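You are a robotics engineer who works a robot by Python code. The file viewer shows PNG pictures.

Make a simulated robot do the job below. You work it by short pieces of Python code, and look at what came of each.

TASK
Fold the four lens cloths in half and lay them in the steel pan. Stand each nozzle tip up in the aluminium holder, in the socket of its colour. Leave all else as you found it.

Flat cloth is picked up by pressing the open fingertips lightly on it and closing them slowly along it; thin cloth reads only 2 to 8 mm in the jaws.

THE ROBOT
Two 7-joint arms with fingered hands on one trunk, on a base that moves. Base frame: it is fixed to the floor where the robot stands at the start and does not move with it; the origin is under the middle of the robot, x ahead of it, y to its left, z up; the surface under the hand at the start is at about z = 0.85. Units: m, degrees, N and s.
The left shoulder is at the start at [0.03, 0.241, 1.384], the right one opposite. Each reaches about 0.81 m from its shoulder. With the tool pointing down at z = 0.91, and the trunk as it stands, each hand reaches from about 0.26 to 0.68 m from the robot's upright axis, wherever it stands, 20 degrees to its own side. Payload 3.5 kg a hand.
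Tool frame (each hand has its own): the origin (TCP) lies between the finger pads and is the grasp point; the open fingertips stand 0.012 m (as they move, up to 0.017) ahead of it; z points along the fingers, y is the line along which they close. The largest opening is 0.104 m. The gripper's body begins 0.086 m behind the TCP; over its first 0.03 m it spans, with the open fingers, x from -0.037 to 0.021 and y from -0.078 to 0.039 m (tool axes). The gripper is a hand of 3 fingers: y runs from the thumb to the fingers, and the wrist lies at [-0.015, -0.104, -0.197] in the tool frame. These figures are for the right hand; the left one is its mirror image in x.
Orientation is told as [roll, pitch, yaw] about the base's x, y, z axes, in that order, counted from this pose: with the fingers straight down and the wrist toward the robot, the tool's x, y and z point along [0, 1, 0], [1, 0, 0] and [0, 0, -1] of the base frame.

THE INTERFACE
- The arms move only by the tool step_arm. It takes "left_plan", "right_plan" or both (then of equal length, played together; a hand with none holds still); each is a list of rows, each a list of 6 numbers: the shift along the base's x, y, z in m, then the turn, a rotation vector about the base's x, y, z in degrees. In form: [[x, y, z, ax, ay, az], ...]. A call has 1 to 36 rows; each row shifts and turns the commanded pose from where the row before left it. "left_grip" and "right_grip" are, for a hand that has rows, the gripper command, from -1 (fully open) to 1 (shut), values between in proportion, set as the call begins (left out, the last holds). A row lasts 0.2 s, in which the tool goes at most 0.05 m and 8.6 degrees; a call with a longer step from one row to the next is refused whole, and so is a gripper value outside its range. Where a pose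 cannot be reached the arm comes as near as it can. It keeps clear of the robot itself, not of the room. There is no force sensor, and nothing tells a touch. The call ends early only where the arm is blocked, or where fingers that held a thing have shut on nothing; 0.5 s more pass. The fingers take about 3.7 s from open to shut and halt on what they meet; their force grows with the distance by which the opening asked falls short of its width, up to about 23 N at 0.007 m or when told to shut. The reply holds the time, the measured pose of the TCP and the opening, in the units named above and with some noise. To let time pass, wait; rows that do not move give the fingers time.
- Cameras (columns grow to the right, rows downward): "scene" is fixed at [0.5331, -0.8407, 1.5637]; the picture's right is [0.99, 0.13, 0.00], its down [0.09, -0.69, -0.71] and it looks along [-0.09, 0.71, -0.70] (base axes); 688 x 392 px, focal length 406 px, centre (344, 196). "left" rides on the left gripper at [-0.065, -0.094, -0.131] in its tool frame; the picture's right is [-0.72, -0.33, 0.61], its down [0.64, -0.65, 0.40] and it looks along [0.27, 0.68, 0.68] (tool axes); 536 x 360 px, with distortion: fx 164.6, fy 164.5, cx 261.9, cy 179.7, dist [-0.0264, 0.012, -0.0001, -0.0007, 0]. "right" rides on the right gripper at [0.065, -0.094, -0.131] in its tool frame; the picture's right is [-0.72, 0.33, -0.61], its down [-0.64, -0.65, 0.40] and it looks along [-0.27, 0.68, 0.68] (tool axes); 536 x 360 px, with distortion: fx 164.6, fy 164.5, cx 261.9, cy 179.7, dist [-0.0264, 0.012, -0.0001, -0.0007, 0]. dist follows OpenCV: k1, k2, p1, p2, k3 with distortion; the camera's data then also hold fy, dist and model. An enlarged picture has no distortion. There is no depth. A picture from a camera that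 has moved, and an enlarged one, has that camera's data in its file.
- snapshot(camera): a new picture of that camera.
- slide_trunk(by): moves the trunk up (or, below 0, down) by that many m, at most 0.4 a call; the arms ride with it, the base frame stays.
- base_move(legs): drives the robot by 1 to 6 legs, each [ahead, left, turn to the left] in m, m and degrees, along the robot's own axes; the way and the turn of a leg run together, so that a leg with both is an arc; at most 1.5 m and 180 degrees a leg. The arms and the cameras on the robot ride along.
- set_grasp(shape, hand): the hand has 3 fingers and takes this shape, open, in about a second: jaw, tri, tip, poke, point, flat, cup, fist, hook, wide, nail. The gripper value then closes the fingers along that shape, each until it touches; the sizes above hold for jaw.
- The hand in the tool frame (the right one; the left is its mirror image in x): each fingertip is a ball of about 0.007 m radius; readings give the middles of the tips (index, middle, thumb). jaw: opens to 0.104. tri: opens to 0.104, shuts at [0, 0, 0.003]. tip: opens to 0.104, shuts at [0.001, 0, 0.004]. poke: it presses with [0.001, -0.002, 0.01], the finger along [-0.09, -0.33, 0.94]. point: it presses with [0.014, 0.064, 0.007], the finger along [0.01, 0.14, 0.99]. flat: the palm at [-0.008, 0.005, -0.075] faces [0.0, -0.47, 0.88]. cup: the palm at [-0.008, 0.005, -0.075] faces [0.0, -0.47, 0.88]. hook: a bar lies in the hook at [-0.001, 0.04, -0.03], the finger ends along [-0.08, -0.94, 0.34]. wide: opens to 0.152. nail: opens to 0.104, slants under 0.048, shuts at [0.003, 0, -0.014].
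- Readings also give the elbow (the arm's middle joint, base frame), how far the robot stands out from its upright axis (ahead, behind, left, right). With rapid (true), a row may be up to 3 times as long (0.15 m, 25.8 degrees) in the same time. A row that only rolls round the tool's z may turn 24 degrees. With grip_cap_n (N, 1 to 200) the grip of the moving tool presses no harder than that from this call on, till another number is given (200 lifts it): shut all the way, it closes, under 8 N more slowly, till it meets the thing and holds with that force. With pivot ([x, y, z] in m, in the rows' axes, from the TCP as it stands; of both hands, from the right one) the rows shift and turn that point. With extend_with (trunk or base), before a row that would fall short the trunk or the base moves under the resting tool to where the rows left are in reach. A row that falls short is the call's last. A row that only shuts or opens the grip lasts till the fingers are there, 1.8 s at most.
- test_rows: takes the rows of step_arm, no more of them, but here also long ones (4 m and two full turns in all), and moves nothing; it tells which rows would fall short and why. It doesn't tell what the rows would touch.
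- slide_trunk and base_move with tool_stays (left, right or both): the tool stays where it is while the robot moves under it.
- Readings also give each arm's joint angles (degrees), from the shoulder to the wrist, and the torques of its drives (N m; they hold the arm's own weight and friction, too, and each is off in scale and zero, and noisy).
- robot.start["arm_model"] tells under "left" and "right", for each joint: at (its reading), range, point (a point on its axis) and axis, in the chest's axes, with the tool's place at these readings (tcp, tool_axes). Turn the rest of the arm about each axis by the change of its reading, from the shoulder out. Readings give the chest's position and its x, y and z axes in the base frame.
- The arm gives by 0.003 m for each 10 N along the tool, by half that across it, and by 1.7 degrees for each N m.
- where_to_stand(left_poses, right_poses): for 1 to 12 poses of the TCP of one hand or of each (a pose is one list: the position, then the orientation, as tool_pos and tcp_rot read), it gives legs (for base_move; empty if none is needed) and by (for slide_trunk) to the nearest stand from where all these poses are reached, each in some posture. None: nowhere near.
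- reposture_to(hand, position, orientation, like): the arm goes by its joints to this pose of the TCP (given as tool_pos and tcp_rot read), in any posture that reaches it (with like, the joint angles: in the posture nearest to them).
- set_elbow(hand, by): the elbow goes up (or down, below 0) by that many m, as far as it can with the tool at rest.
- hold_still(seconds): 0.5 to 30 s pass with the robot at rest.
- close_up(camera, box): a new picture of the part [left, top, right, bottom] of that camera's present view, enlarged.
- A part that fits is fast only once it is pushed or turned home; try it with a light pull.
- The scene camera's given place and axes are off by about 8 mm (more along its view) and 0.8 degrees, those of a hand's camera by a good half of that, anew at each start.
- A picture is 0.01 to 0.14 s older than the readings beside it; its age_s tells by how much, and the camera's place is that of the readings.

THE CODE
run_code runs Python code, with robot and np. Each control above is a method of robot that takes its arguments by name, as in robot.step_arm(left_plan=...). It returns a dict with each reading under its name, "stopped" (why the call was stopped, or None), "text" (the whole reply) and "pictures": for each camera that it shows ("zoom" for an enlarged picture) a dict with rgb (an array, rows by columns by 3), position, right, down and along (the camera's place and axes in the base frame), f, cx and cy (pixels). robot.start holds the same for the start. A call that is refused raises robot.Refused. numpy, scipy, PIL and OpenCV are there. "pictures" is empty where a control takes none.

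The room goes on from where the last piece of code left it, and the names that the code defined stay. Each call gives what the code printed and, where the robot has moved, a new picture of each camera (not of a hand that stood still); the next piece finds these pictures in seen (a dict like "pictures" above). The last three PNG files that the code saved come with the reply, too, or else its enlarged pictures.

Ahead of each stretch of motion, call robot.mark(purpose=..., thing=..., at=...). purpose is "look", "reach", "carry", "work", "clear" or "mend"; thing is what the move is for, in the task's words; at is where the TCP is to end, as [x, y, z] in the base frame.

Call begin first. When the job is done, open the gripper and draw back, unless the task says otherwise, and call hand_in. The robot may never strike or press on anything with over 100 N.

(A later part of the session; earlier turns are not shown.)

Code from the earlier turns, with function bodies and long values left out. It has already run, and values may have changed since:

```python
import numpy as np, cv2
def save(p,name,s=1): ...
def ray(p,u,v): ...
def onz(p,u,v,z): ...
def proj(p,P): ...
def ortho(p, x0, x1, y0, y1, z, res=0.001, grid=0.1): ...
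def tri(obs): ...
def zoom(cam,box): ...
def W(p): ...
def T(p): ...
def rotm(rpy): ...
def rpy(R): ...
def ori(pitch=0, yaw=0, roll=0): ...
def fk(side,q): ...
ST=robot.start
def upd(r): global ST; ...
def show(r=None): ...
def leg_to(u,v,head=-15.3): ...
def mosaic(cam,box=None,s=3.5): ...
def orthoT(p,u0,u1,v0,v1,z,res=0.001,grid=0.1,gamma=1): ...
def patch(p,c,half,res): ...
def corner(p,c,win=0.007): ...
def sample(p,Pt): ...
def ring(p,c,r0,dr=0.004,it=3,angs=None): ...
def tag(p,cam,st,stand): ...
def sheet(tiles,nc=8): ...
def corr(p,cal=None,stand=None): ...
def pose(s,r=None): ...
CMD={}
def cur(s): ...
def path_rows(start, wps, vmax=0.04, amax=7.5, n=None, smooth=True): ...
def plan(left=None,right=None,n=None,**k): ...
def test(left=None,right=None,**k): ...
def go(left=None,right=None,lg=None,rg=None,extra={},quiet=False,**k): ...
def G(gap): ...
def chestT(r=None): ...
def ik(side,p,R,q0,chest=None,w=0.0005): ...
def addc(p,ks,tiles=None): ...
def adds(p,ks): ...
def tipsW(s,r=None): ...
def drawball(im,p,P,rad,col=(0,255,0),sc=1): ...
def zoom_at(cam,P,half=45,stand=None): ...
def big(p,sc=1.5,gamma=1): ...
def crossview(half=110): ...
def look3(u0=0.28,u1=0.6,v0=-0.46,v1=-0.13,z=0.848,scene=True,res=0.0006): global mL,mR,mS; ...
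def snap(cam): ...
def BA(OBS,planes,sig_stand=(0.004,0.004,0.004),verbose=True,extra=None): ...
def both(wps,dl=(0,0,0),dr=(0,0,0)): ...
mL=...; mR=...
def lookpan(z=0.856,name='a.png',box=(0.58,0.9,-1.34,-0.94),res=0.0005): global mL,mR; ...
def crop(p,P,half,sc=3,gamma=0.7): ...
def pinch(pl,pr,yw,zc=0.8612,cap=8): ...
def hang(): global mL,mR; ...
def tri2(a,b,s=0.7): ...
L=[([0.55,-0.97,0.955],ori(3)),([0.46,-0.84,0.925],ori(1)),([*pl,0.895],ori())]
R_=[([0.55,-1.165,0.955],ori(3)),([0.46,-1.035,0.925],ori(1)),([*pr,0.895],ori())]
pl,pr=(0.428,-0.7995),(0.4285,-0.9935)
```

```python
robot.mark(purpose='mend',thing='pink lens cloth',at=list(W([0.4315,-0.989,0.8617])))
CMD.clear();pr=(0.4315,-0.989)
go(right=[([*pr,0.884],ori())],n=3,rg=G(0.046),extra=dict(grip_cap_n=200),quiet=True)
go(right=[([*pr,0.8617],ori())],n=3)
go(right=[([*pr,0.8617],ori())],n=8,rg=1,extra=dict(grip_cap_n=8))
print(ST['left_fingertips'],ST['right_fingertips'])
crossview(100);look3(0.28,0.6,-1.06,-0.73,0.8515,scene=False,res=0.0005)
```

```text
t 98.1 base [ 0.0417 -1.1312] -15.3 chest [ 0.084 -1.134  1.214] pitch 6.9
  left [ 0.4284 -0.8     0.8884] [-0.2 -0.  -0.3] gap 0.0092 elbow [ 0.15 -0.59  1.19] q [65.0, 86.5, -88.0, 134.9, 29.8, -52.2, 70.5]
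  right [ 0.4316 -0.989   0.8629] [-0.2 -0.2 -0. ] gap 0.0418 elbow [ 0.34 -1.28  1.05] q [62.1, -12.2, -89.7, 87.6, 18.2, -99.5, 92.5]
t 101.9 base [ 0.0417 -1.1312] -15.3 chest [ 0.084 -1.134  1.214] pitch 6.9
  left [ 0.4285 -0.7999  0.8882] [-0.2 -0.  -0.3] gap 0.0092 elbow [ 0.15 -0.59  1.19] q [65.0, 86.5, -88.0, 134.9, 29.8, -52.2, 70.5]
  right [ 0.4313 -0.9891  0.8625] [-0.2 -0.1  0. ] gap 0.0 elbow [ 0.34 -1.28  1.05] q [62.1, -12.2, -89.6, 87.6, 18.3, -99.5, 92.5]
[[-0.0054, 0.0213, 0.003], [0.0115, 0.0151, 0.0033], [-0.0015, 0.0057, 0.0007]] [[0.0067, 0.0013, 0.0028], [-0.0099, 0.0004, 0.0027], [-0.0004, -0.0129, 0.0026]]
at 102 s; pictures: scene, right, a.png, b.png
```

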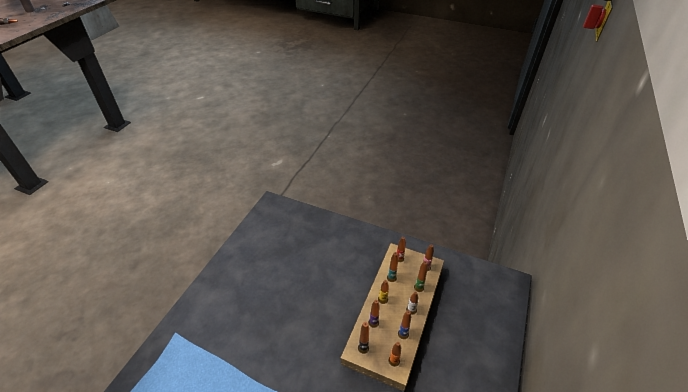

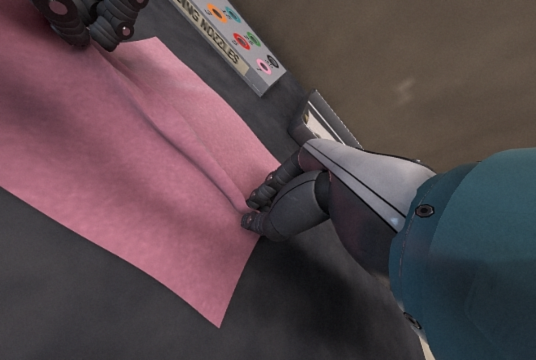

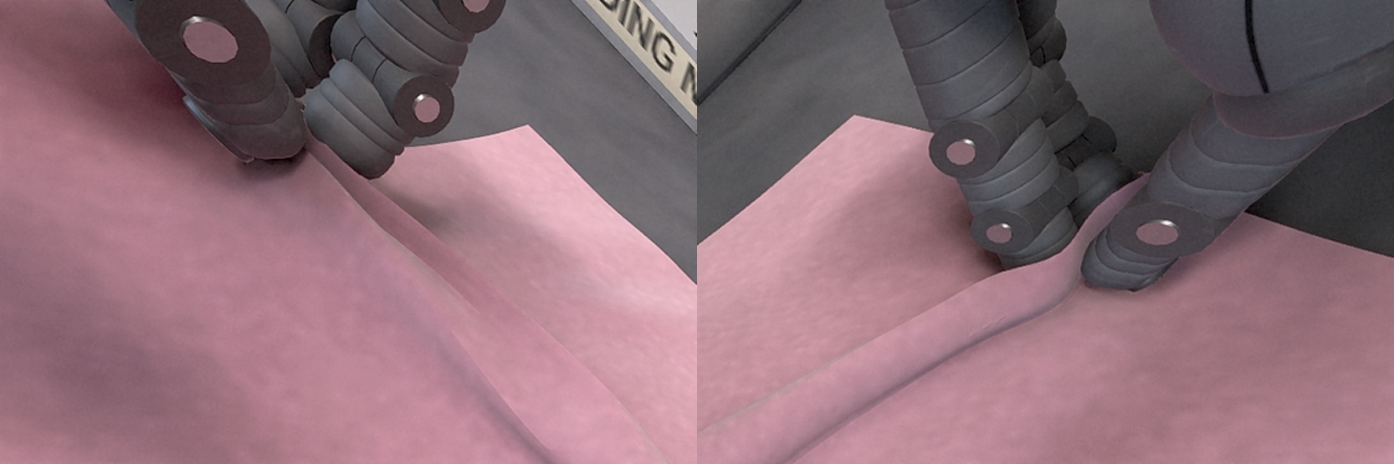

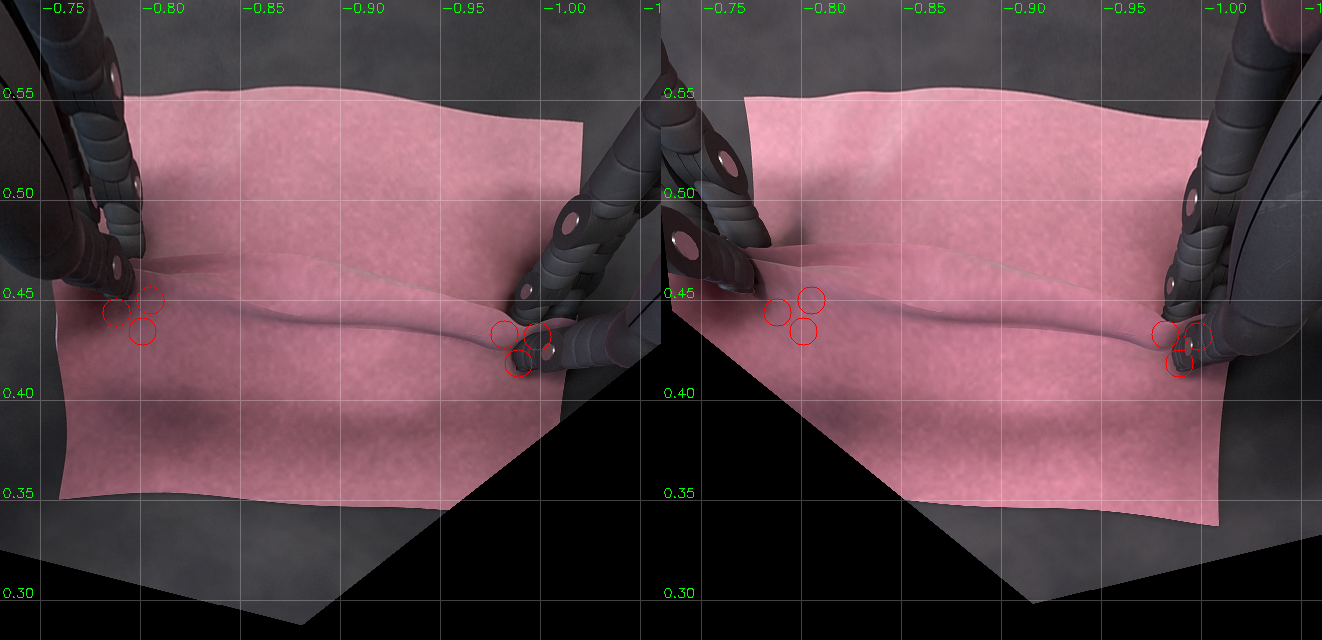

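```python
robot.mark(purpose='work',thing='pink lens cloth',at=list(W([0.445,-0.989,0.93])))
go(left=[([0.429,-0.7995,0.895],ori()),([0.432,-0.7995,0.93],ori(2))],right=[([0.435,-0.989,0.895],ori()),([0.447,-0.989,0.93],ori(2))],n=6)
print(ST['left_fingertips'],ST['right_fingertips']);crossview(130)
```

```text
t 103.6 base [ 0.0416 -1.1312] -15.3 chest [ 0.084 -1.134  1.214] pitch 6.9
  left [ 0.4321 -0.7996  0.93  ] [ 0.1 -1.9  0. ] gap 0.0092 elbow [ 0.13 -0.59  1.2 ] q [68.9, 89.6, -84.0, 139.1, 36.1, -55.5, 67.5]
  right [ 0.447  -0.9888  0.9297] [-0.  -1.7  0. ] gap 0.0 elbow [ 0.37 -1.28  1.1 ] q [74.3, -12.6, -88.4, 91.6, 29.0, -103.1, 95.4]
[[-0.0054, 0.0213, 0.003], [0.0115, 0.0151, 0.0033], [-0.0015, 0.0057, 0.0007]] [[0.0067, 0.0013, 0.0028], [-0.0099, 0.0004, 0.0027], [-0.0004, -0.0129, 0.0026]]
at 104 s; pictures: scene, right, left, a.png
```

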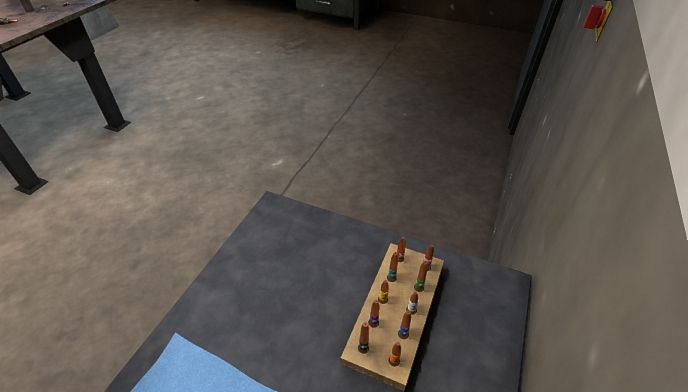

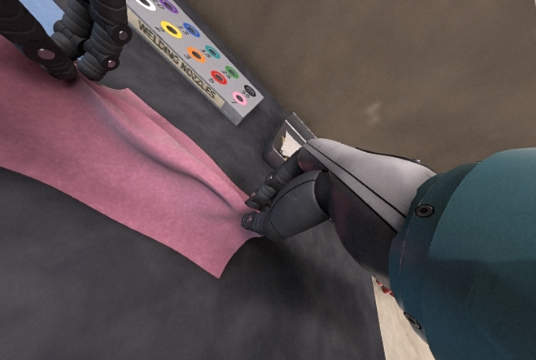

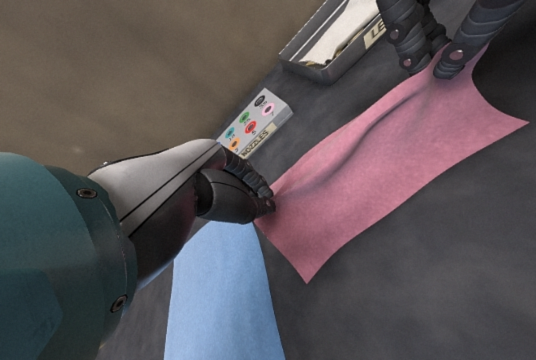

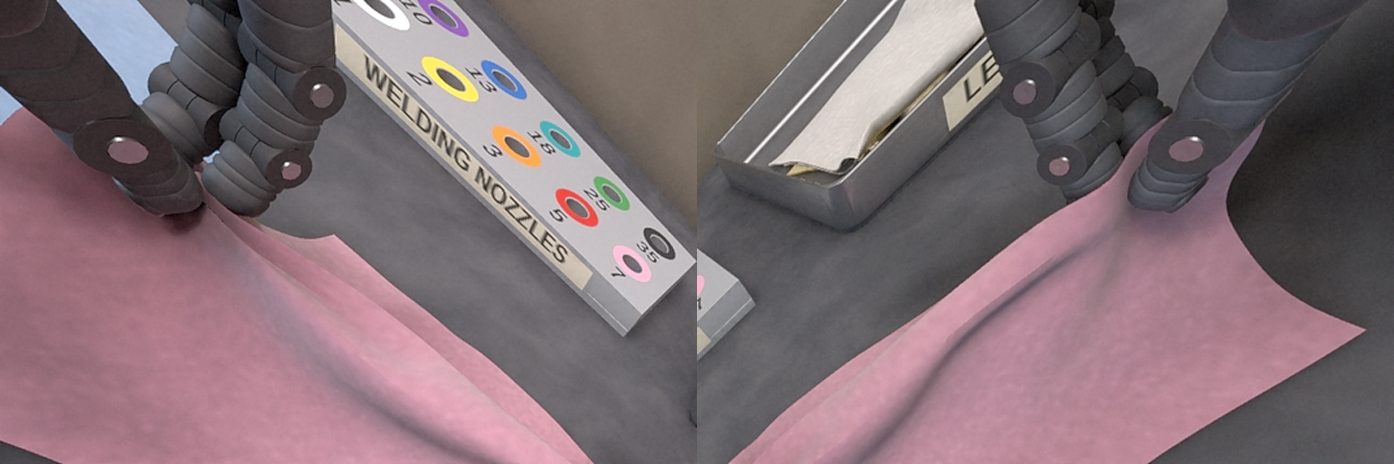

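```python
vl,vr=-1.051,-1.2405
dl=np.array([-0.011,0,0]);dr=np.array([0.005,0,0])
wp=[(0.475,-0.81,0.985,5),(0.53,-0.87,1.045,10),(0.61,-0.99,1.06,15),(0.72,vl,1.056,21),(0.795,vl,1.022,25)]
L=[(np.array([u,v,zz])+dl,ori(pi)) for u,v,zz,pi in wp];R_=[(np.array([u,v+vr-vl,zz])+dr,ori(pi)) for u,v,zz,pi in wp]
r=test(left=L,right=R_,vmax=0.026)
if 'every row is in reach' in r['text']:
    robot.mark(purpose='carry',thing='pink lens cloth',at=list(W([0.68,vr,0.892])))
    go(left=L,right=R_,vmax=0.026);hang()
```

```text
23 rows: every row is in reach
left fingertips at the last pose, as now bent (base frame): [[0.497, -1.231, 1.029], [0.497, -1.213, 1.026], [0.485, -1.222, 1.024]]
right fingertips at the last pose, as now bent (base frame): [[0.448, -1.402, 1.02], [0.443, -1.418, 1.02], [0.434, -1.405, 1.014]]
t 108.8 base [ 0.0416 -1.1312] -15.3 chest [ 0.084 -1.134  1.214] pitch 6.9
  left [ 0.7836 -1.0505  1.0225] [  0.2 -25.1  -0.1] gap 0.0092 elbow [ 0.4  -0.85  1.16] q [85.2, 14.2, -79.4, 63.3, 22.8, -54.8, 65.4]
  right [ 0.7994 -1.241   1.0228] [ -0.  -25.    0.1] gap 0.0 elbow [ 0.4  -1.43  1.17] q [89.4, 15.2, -86.8, 58.6, 29.1, -48.3, 66.3]
at 110 s; pictures: scene, right, left, a.png, b.png
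```

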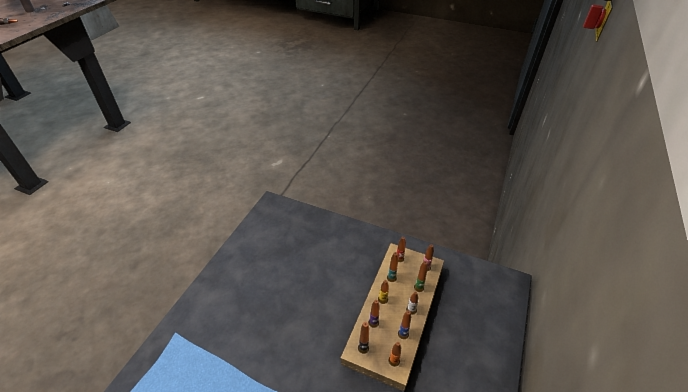

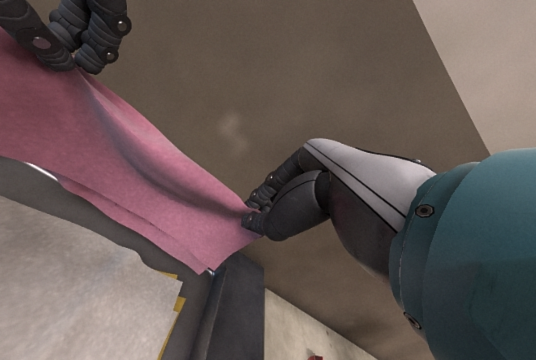

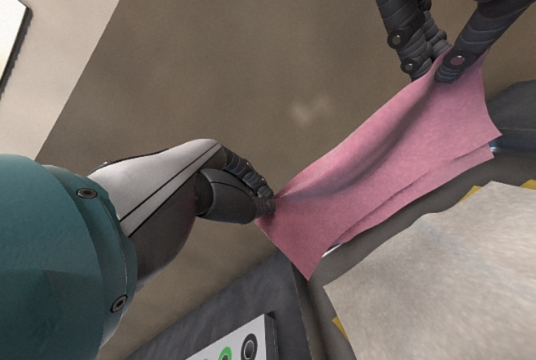

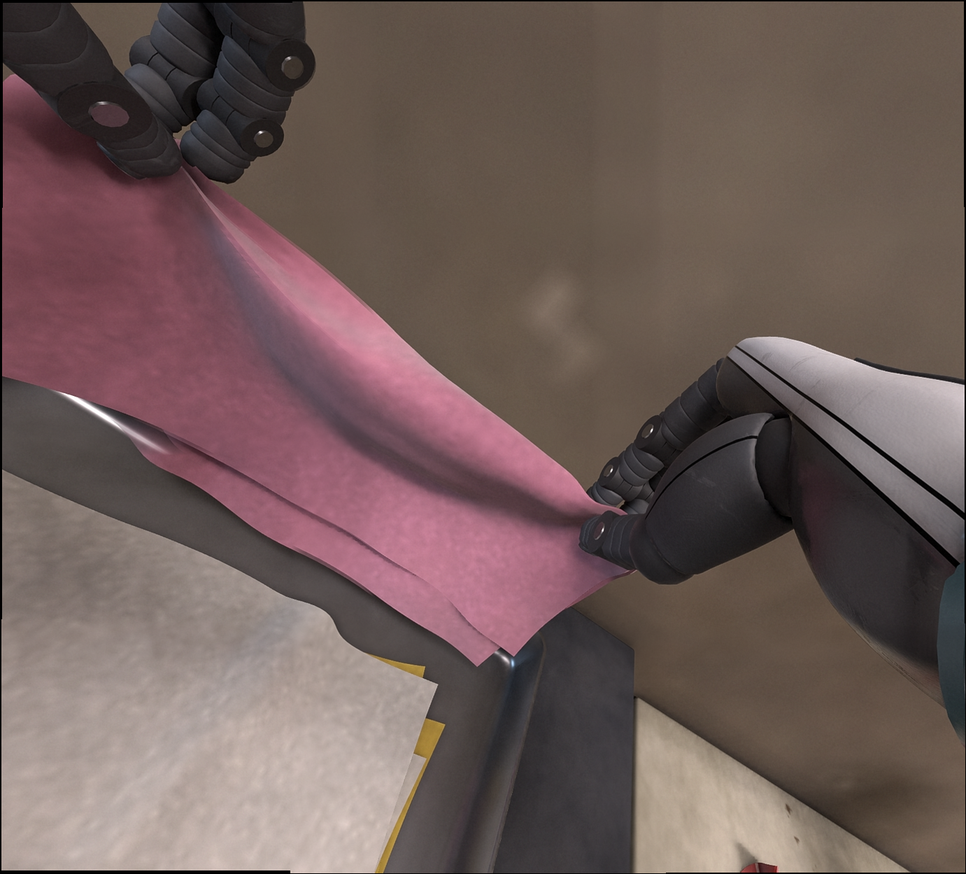

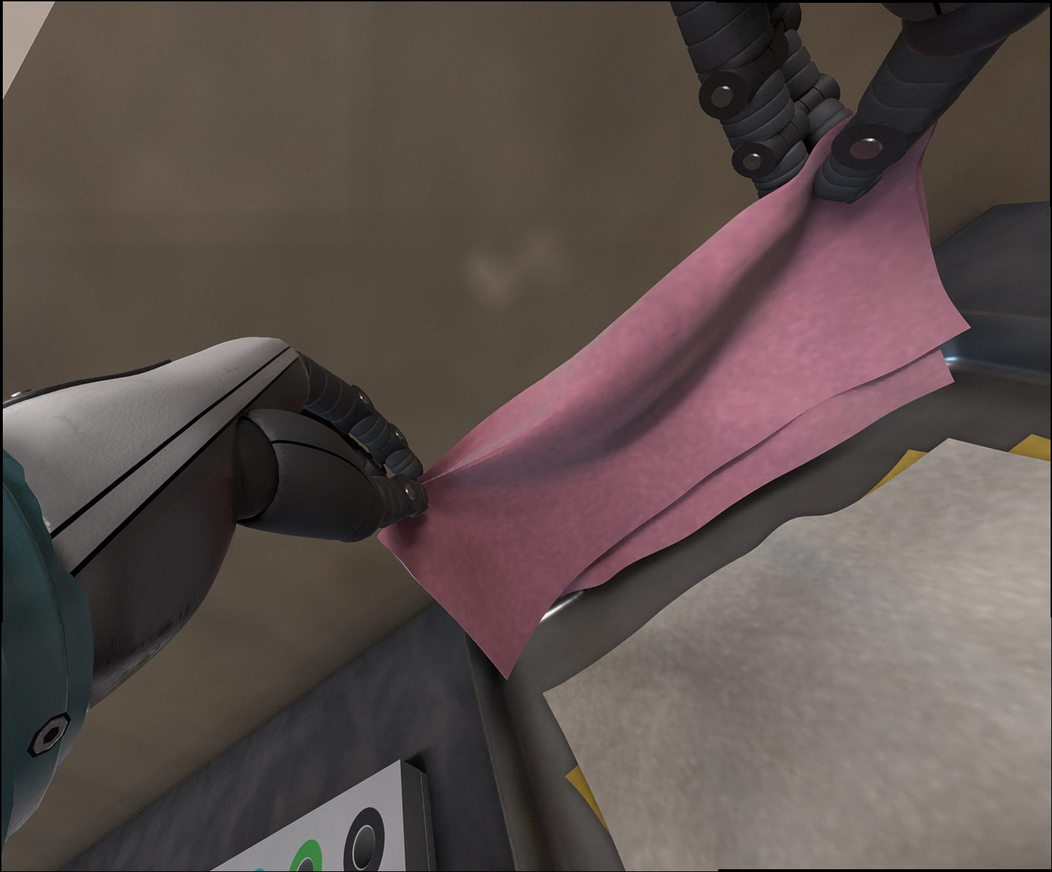

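```python
print('NR',tri2((514,657),(970,327)));print('FR',tri2((478,667),(954,381)))
o,d=ray(corr(mL),507/.7,680/.7);o,d=T(o),T(d)
for zz in(0.94,0.93,0.92,0.91,0.90,0.89): print('NL',(o+d*(zz-o[2])/d[2]).round(3))
def edge_pts(a_list,b_list,s=0.7):
    # triangulate two polylines seen in both mosaics
    cr,cl=corr(mR),corr(mL);b=np.array(b_list,float);t=np.linspace(0,len(b)-1,200);B=np.stack([np.interp(t,np.arange(len(b)),b[:,k]) for k in(0,1)],1)
    return cr,cl,B
print('white top R',tri2((437,685),(948,438)))
sr=corr(snap('right'));print([T(onz(sr,1,157,zz)).round(3) for zz in(0.93,0.91,0.89)])
```

```text
NR (array([ 0.7937, -1.2654,  0.9227]), 0.0006)
FR (array([ 0.7979, -1.2591,  0.8957]), 0.0005)
NL [ 0.757 -1.031  0.94 ]
NL [ 0.763 -1.026  0.93 ]
NL [ 0.77  -1.021  0.92 ]
NL [ 0.777 -1.016  0.91 ]
NL [ 0.784 -1.011  0.9  ]
NL [ 0.791 -1.006  0.89 ]
white top R (array([ 0.8004, -1.2527,  0.8613]), 0.0007)
[array([ 0.778, -1.054,  0.93 ]), array([ 0.792, -1.039,  0.91 ]), array([ 0.805, -1.025,  0.89 ])]
at 110 s; pictures: none, as the robot has not moved
```

```python
PL=[(0.797,0.98,26),(0.762,0.967,26),(0.735,0.95,23),(0.705,0.922,15),(0.672,0.891,6)]
PR=[(0.793,0.982,26),(0.763,0.962,26),(0.735,0.944,23),(0.707,0.92,15),(0.677,0.889,6)]
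go(left=[(np.array([u,vl,zz])+dl,ori(pi)) for u,zz,pi in PL],right=[(np.array([u,vr,zz])+dr,ori(pi)) for u,zz,pi in PR],vmax=0.018)
lookpan(0.866);save(mR,'b.png',0.6);save(mL,'c.png',0.6)
```

```text
t 113.6 base [ 0.0417 -1.1312] -15.3 chest [ 0.084 -1.134  1.214] pitch 7.0
  left [ 0.6616 -1.0504  0.8911] [-0.1 -6.1  0.1] gap 0.0092 elbow [ 0.38 -0.81  1.1 ] q [74.9, 21.7, -82.9, 82.4, 29.8, -67.0, 70.1]
  right [ 0.6816 -1.2407  0.8895] [ 0.  -6.2 -0. ] gap 0.0 elbow [ 0.38 -1.47  1.12] q [79.3, 23.0, -88.7, 77.8, 34.7, -60.5, 69.7]
at 114 s; pictures: scene, right, left, a.png, b.png, c.png
```

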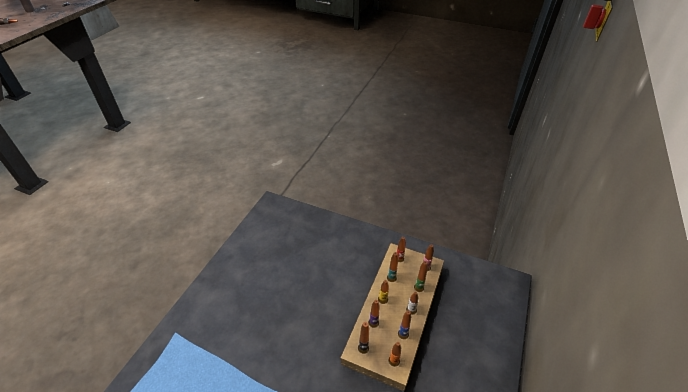

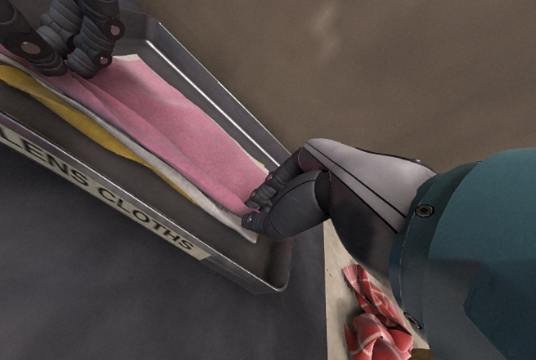

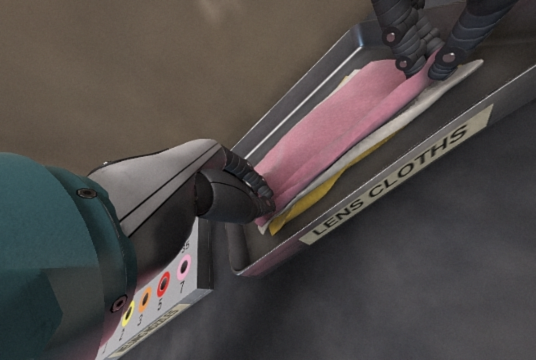

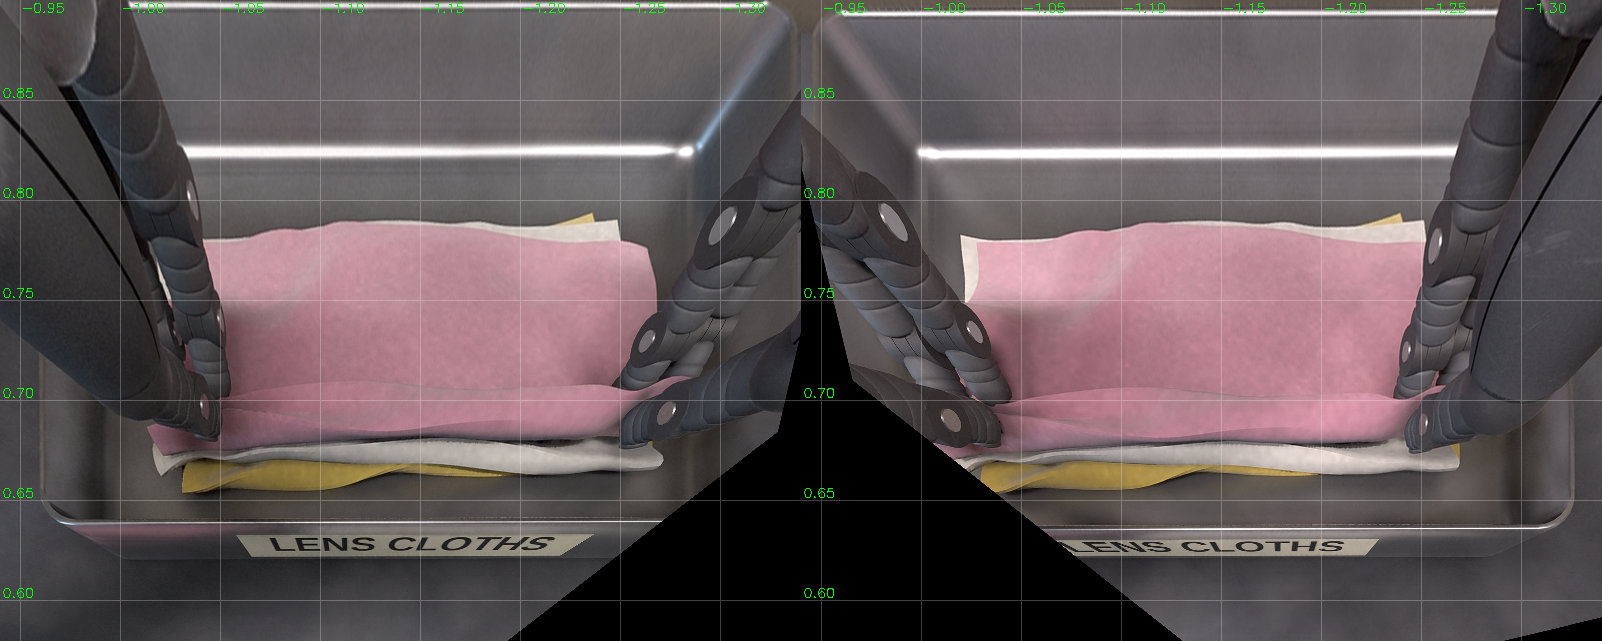

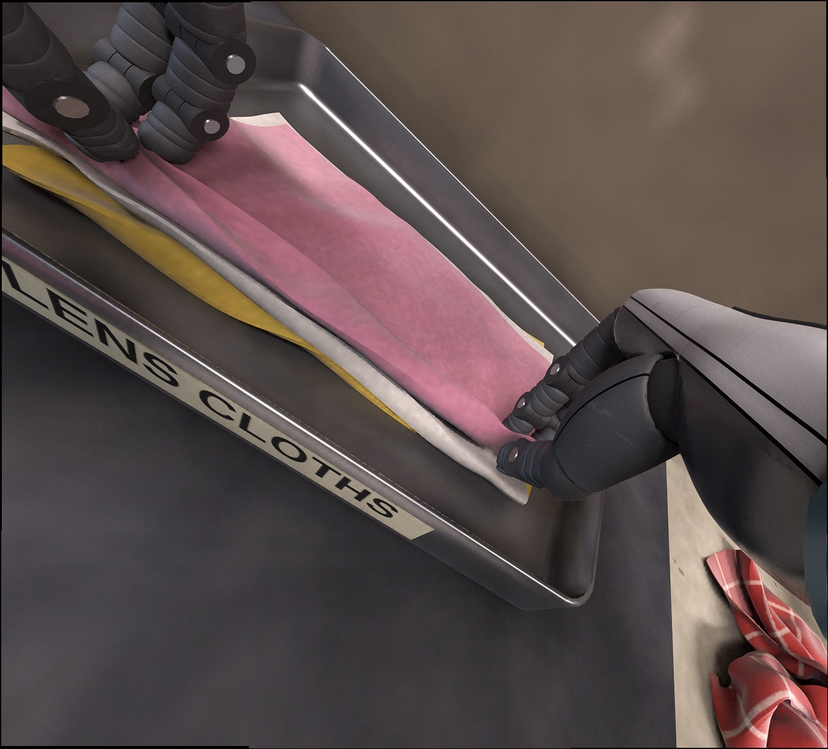

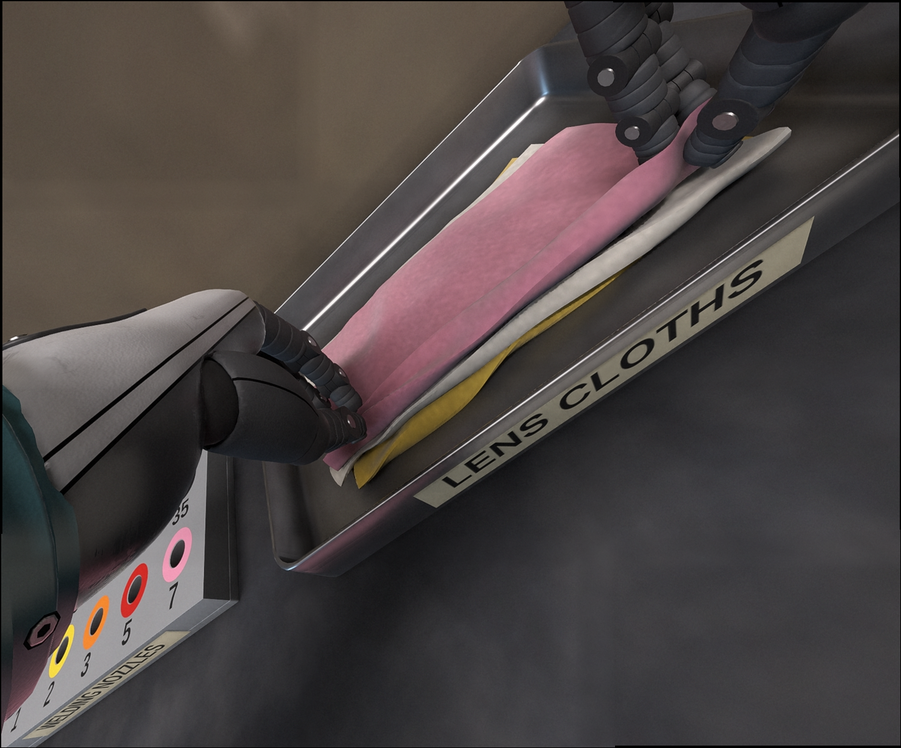

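```python
go(left=[([0.650,vl,0.890],ori(6))],right=[([0.665,vr,0.888],ori(8))],n=2,quiet=True)
robot.mark(purpose='clear',thing='pink lens cloth',at=list(W([0.63,vr,0.96])))
go(left=[([0.651,vl,0.891],ori(6))],right=[([0.664,vr,0.889],ori(8))],n=2,lg=G(0.022),rg=G(0.016),extra=dict(grip_cap_n=200),quiet=True)
go(left=[([0.649,vl,0.905],ori(5)),([0.64,vl,0.925],ori(4)),([0.62,vl,0.96],ori(4))],right=[([0.656,vr,0.903],ori(6)),([0.64,vr,0.922],ori(4)),([0.62,vr,0.96],ori(4))],vmax=0.02)
lookpan(0.866);save(mR,'b.png',0.6);save(mL,'c.png',0.6)
```

```text
t 117.6 base [ 0.0416 -1.1312] -15.3 chest [ 0.084 -1.134  1.215] pitch 6.9
  left [ 0.6203 -1.0502  0.9606] [ 0.  -3.8  0.1] gap 0.0211 elbow [ 0.38 -0.79  1.14] q [80.2, 26.2, -79.6, 97.0, 37.2, -80.1, 71.0]
  right [ 0.6196 -1.2413  0.9602] [-0.2 -4.  -0.1] gap 0.0157 elbow [ 0.37 -1.5   1.16] q [86.0, 30.7, -87.4, 99.2, 41.0, -75.1, 74.2]
at 118 s; pictures: scene, right, left, a.png, b.png, c.png
```

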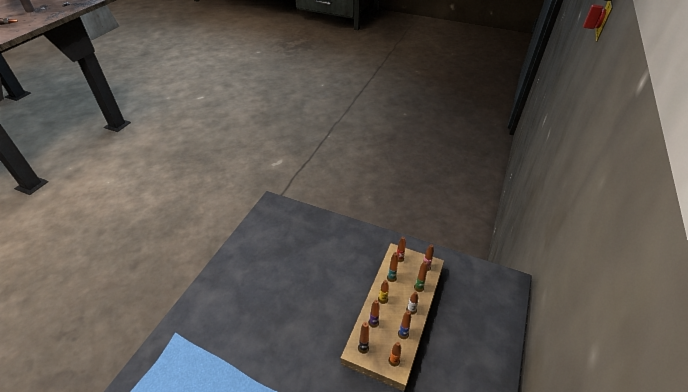

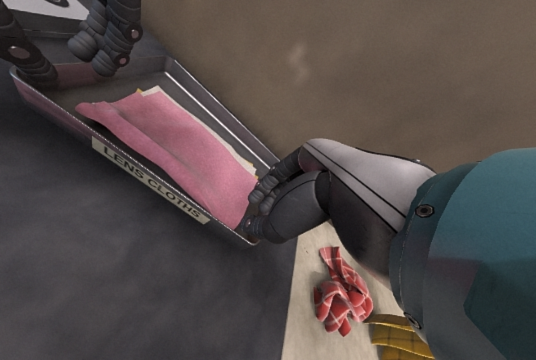

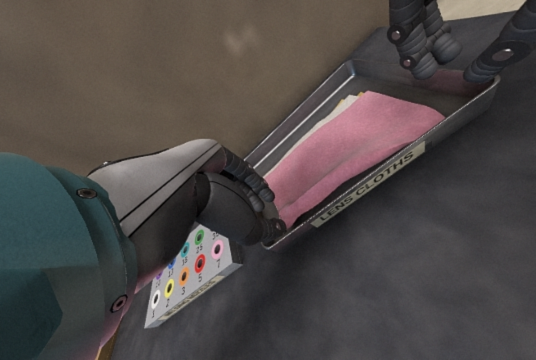

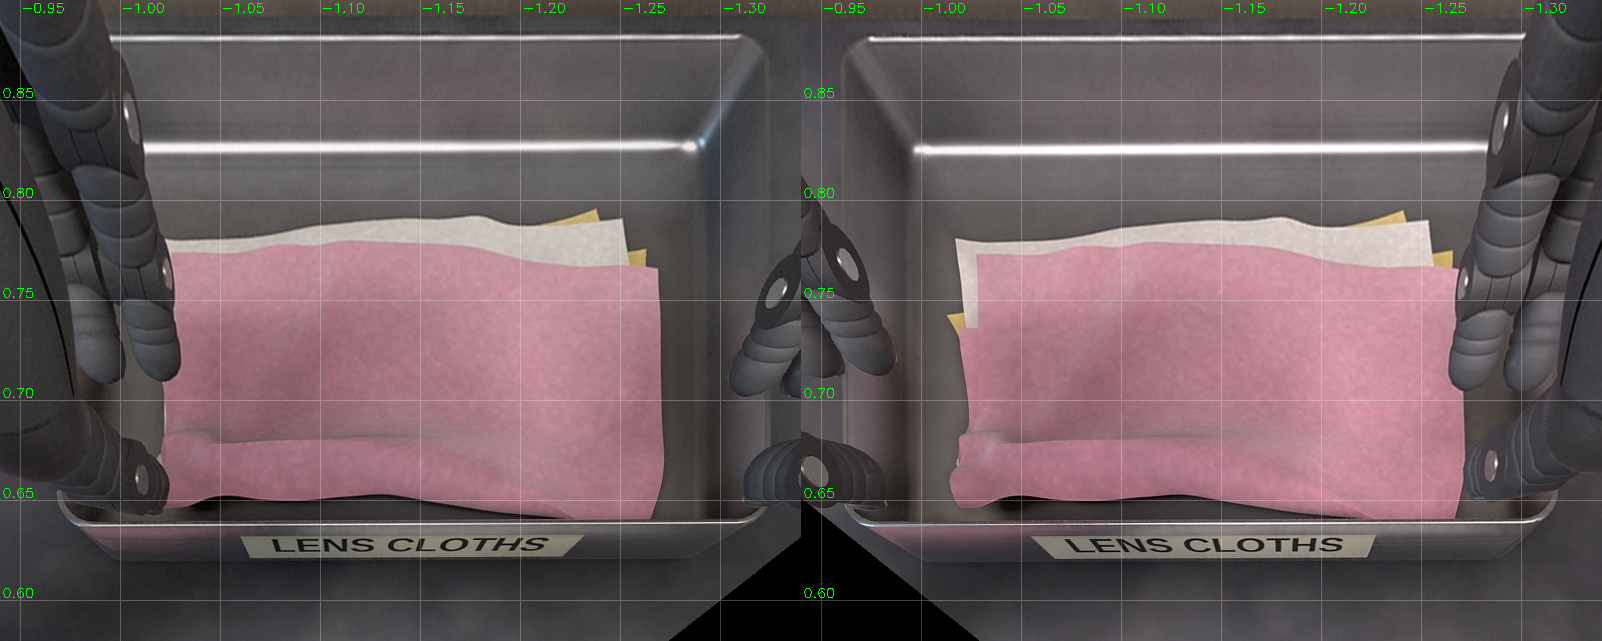

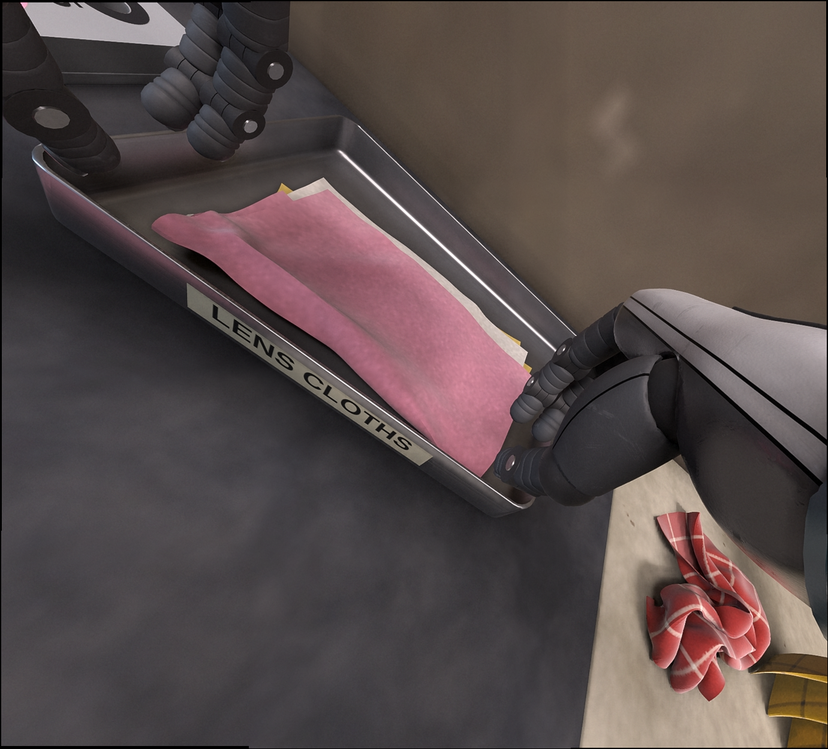

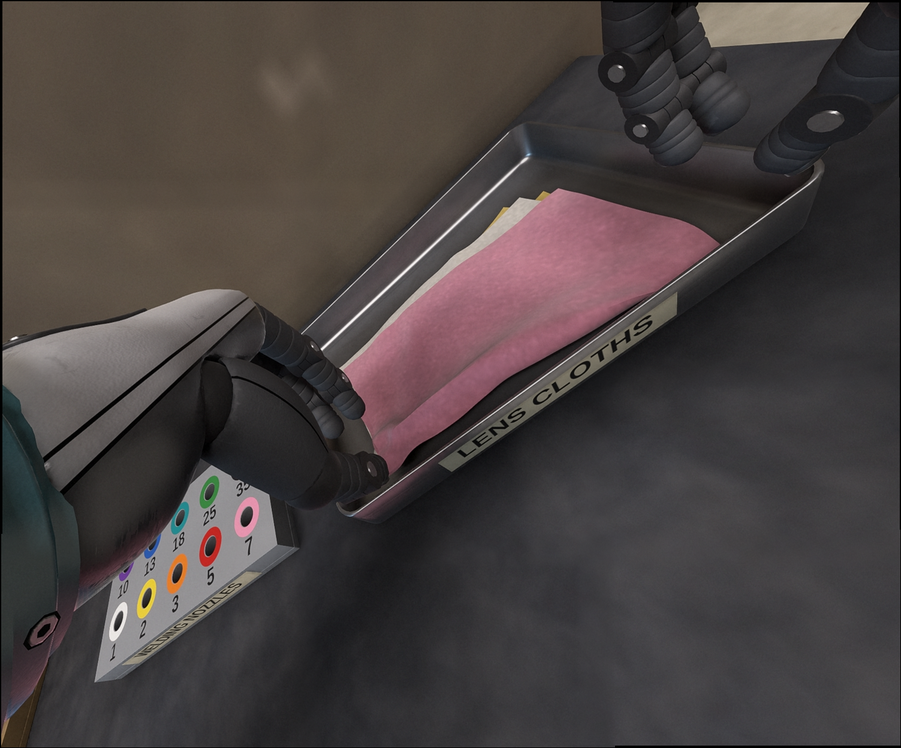

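```python
yw=-3.0;pl,pr=(0.432,-0.4975),(0.4225,-0.6925)
robot.mark(purpose='reach',thing='blue lens cloth',at=list(W([*pr,0.861])))
CMD.clear();r=upd(robot.base_move(legs=[leg_to(0.04,-0.67)]));show();CURSTAND=3
L=[([0.48,-0.52,0.935],ori(2,yw)),([*pl,0.895],ori(0,yw))];R_=[([0.475,-0.715,0.935],ori(2,yw)),([*pr,0.895],ori(0,yw))]
r=test(left=L+[([*pl,0.861],ori(0,yw))],right=R_+[([*pr,0.861],ori(0,yw))])
if 'every row is in reach' in r['text']:
    mR5=mosaic('right',[0,0,400,360]);mL5=mosaic('left',[100,0,536,360]);mR5['stand']=mL5['stand']=3
    go(left=L,right=R_,lg=G(0.052),rg=G(0.052),vmax=0.035)
    look3(0.28,0.6,-0.76,-0.43,0.8515,scene=False,res=0.0005)
```

```text
t 120.6 base [ 0.0438 -0.6744] -15.7 chest [ 0.086 -0.673  1.215] pitch 6.9
  left [ 0.6225 -0.594   0.9603] [-0.  -3.7 -0.3] gap 0.0211 elbow [ 0.38 -0.33  1.14] q [80.2, 26.2, -79.6, 97.0, 37.2, -80.1, 70.9]
  right [ 0.6203 -0.7849  0.9603] [-0.2 -4.  -0.5] gap 0.0157 elbow [ 0.37 -1.05  1.16] q [86.0, 30.6, -87.4, 99.2, 41.0, -75.1, 74.2]
8 rows: every row is in reach
left fingertips at the last pose, as now bent (base frame): [[0.3, -0.605, 0.857], [0.306, -0.589, 0.857], [0.266, -0.588, 0.858]]
right fingertips at the last pose, as now bent (base frame): [[0.241, -0.779, 0.857], [0.235, -0.795, 0.857], [0.209, -0.775, 0.858]]
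t 122.7 base [ 0.0438 -0.6741] -15.7 chest [ 0.086 -0.674  1.214] pitch 6.9
  left [ 0.4318 -0.4974  0.8948] [ 0.1 -0.2 -3. ] gap 0.049 elbow [ 0.28 -0.2   1.11] q [64.8, 55.4, -86.2, 139.8, 23.9, -84.2, 83.8]
  right [ 0.4229 -0.692   0.895 ] [ 0.1  0.  -3. ] gap 0.049 elbow [ 0.38 -0.98  1.09] q [74.1, 16.6, -95.8, 123.8, 29.4, -103.7, 105.3]
at 123 s; pictures: scene, right, left, b.png
```

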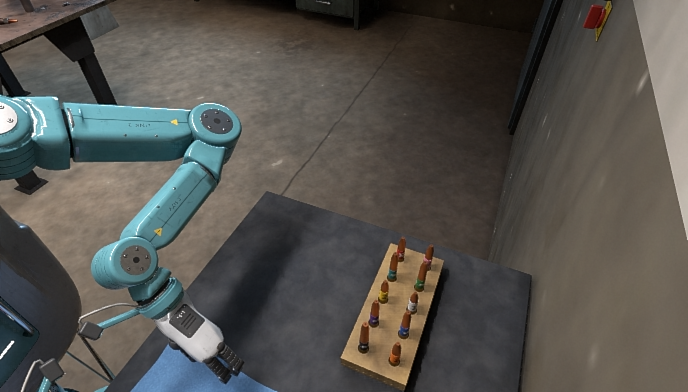

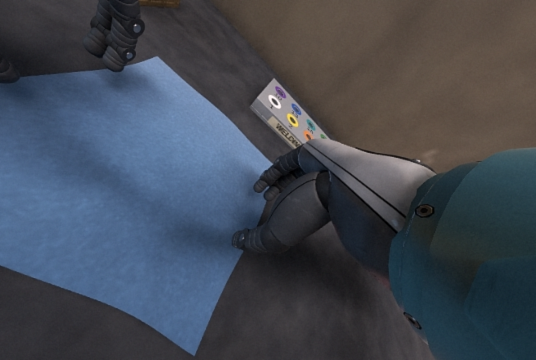

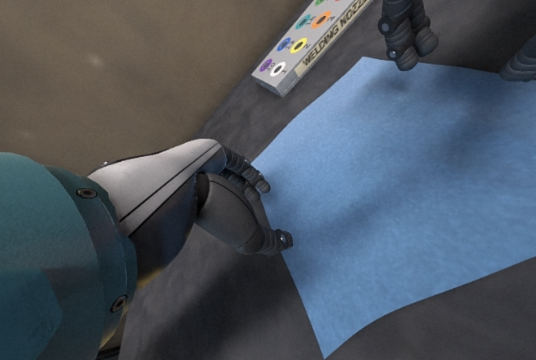

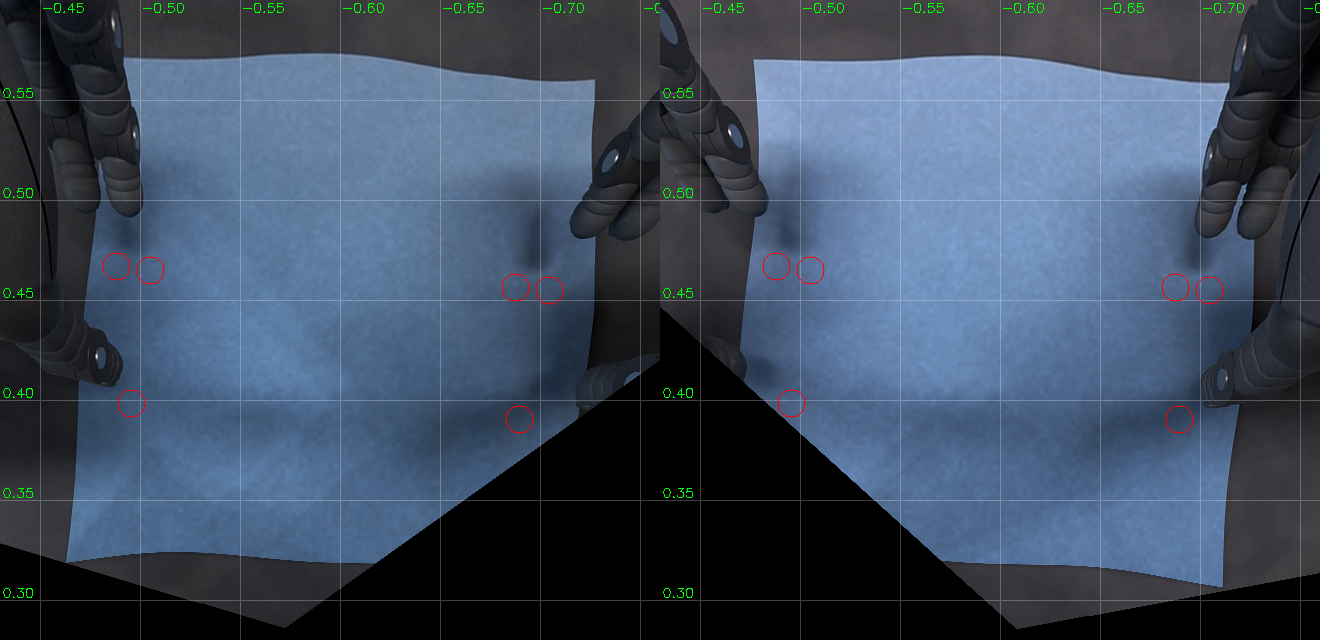

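```python
pl,pr=(0.430,-0.4985),(0.421,-0.693)
robot.mark(purpose='work',thing='blue lens cloth',at=list(W([*pr,0.861])))
pinch(pl,pr,yw,zc=0.8614)
look3(0.28,0.6,-0.76,-0.43,0.8515,scene=False,res=0.0005)
```

```text
t 123.9 base [ 0.0438 -0.6741] -15.7 chest [ 0.085 -0.673  1.215] pitch 6.9
  left [ 0.4309 -0.4981  0.8633] [ 0.   0.  -2.9] gap 0.0491 elbow [ 0.27 -0.21  1.1 ] q [60.7, 54.5, -88.3, 136.1, 18.5, -80.9, 84.5]
  right [ 0.4211 -0.6935  0.8628] [ 0.1 -0.1 -3.1] gap 0.0493 elbow [ 0.37 -0.98  1.08] q [71.8, 16.9, -100.0, 121.0, 25.1, -100.0, 106.7]
t 128.2 base [ 0.0438 -0.6741] -15.7 chest [ 0.086 -0.674  1.215] pitch 6.9
  left [ 0.4307 -0.4987  0.8624] [-0.1  0.1 -2.9] gap 0.0142 elbow [ 0.27 -0.21  1.1 ] q [60.6, 54.4, -88.3, 136.0, 18.4, -80.8, 84.6]
  right [ 0.4211 -0.6935  0.8629] [ 0.2 -0.1 -3.1] gap 0.0079 elbow [ 0.37 -0.98  1.08] q [71.8, 16.9, -100.0, 121.1, 25.1, -100.0, 106.7]
[[-0.0062, 0.0136, 0.0028], [0.0114, 0.028, 0.0037], [-0.0011, 0.0, 0.0011]] [[0.0067, 0.0064, 0.0045], [-0.0114, 0.0151, 0.0029], [-0.0007, -0.0053, 0.0024]]
at 128 s; pictures: scene, right, left, a.png, b.png
```

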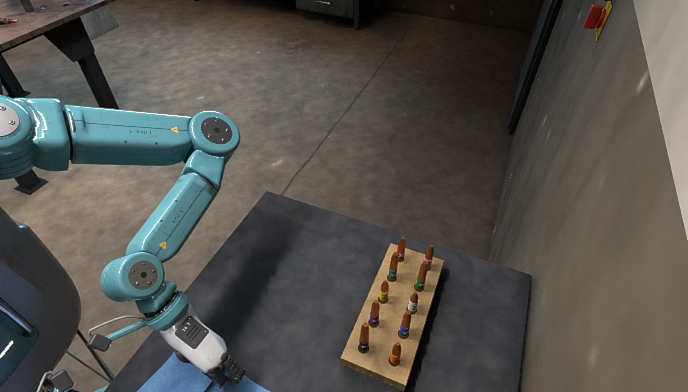

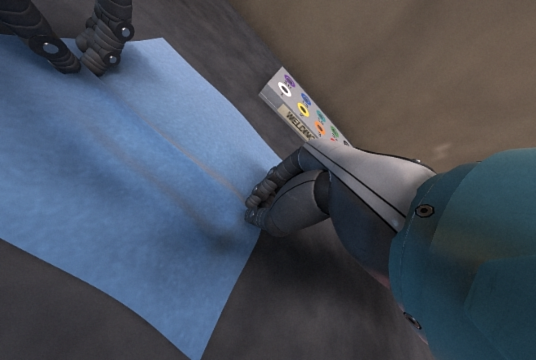

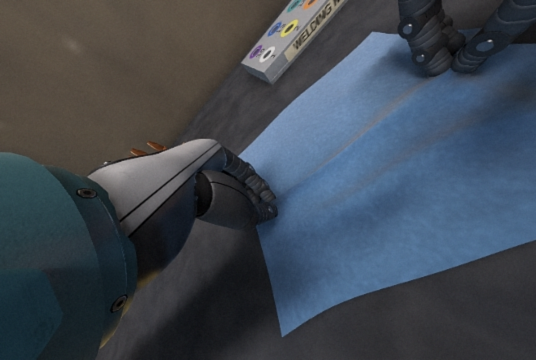

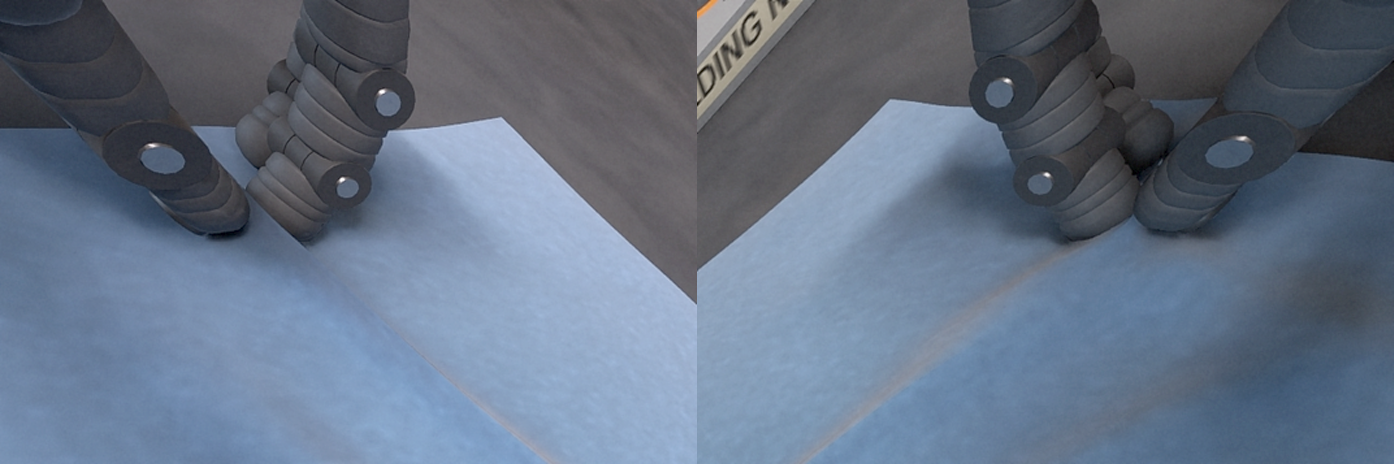

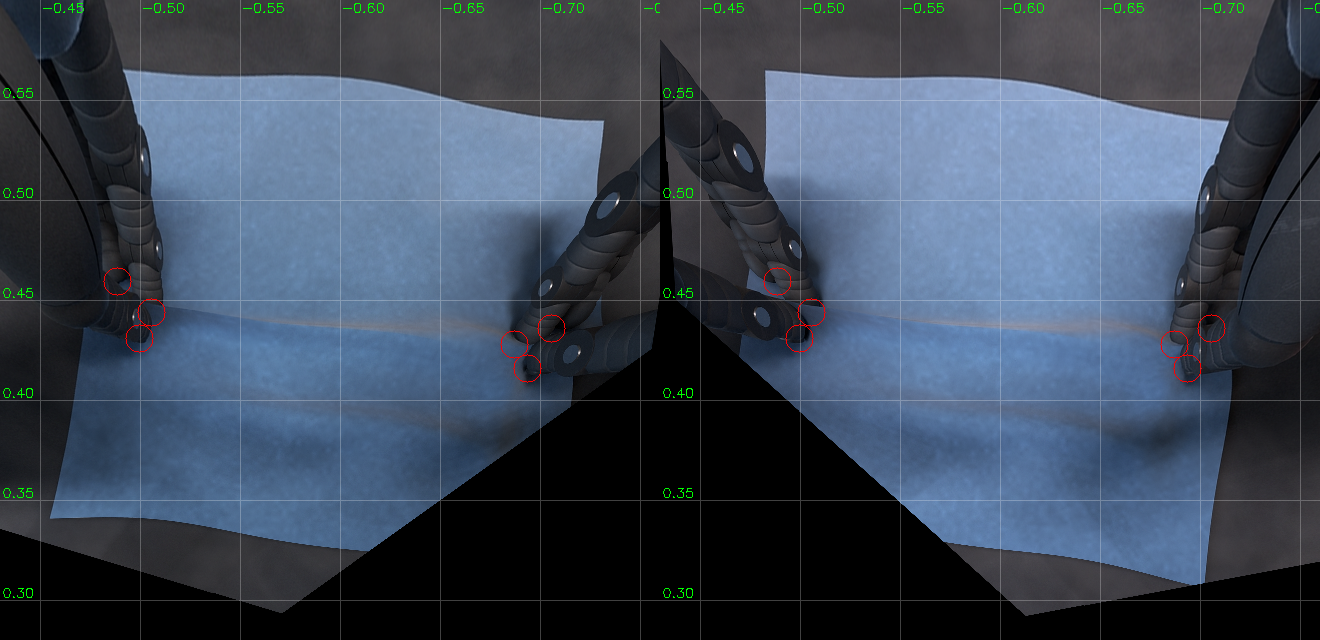

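```python
go(left=[([*pl,0.866],ori(0,yw)),([*pl,0.89],ori(0,yw))],right=[([*pr,0.866],ori(0,yw)),([*pr,0.89],ori(0,yw))],n=7)
print(ST['left_fingertips'],ST['right_fingertips'])
crossview(130);look3(0.28,0.6,-0.76,-0.43,0.8515,scene=False,res=0.0005)
```

```text
t 130.0 base [ 0.0438 -0.6741] -15.7 chest [ 0.086 -0.673  1.214] pitch 6.9
  left [ 0.4303 -0.4987  0.8901] [-0.1  0.3 -3. ] gap 0.0139 elbow [ 0.28 -0.2   1.11] q [64.9, 55.1, -87.1, 139.3, 23.9, -83.8, 84.2]
  right [ 0.4212 -0.6934  0.8905] [ 0.1  0.  -3. ] gap 0.0076 elbow [ 0.37 -0.98  1.09] q [73.8, 16.9, -96.5, 123.9, 28.8, -103.4, 105.6]
[[-0.0062, 0.0136, 0.0028], [0.0112, 0.027, 0.0027], [-0.0011, 0.0, 0.0011]] [[0.0067, 0.0064, 0.0045], [-0.0118, 0.0151, 0.0035], [0.0004, -0.004, 0.0013]]
at 134 s; pictures: scene, right, left, a.png, b.png
```

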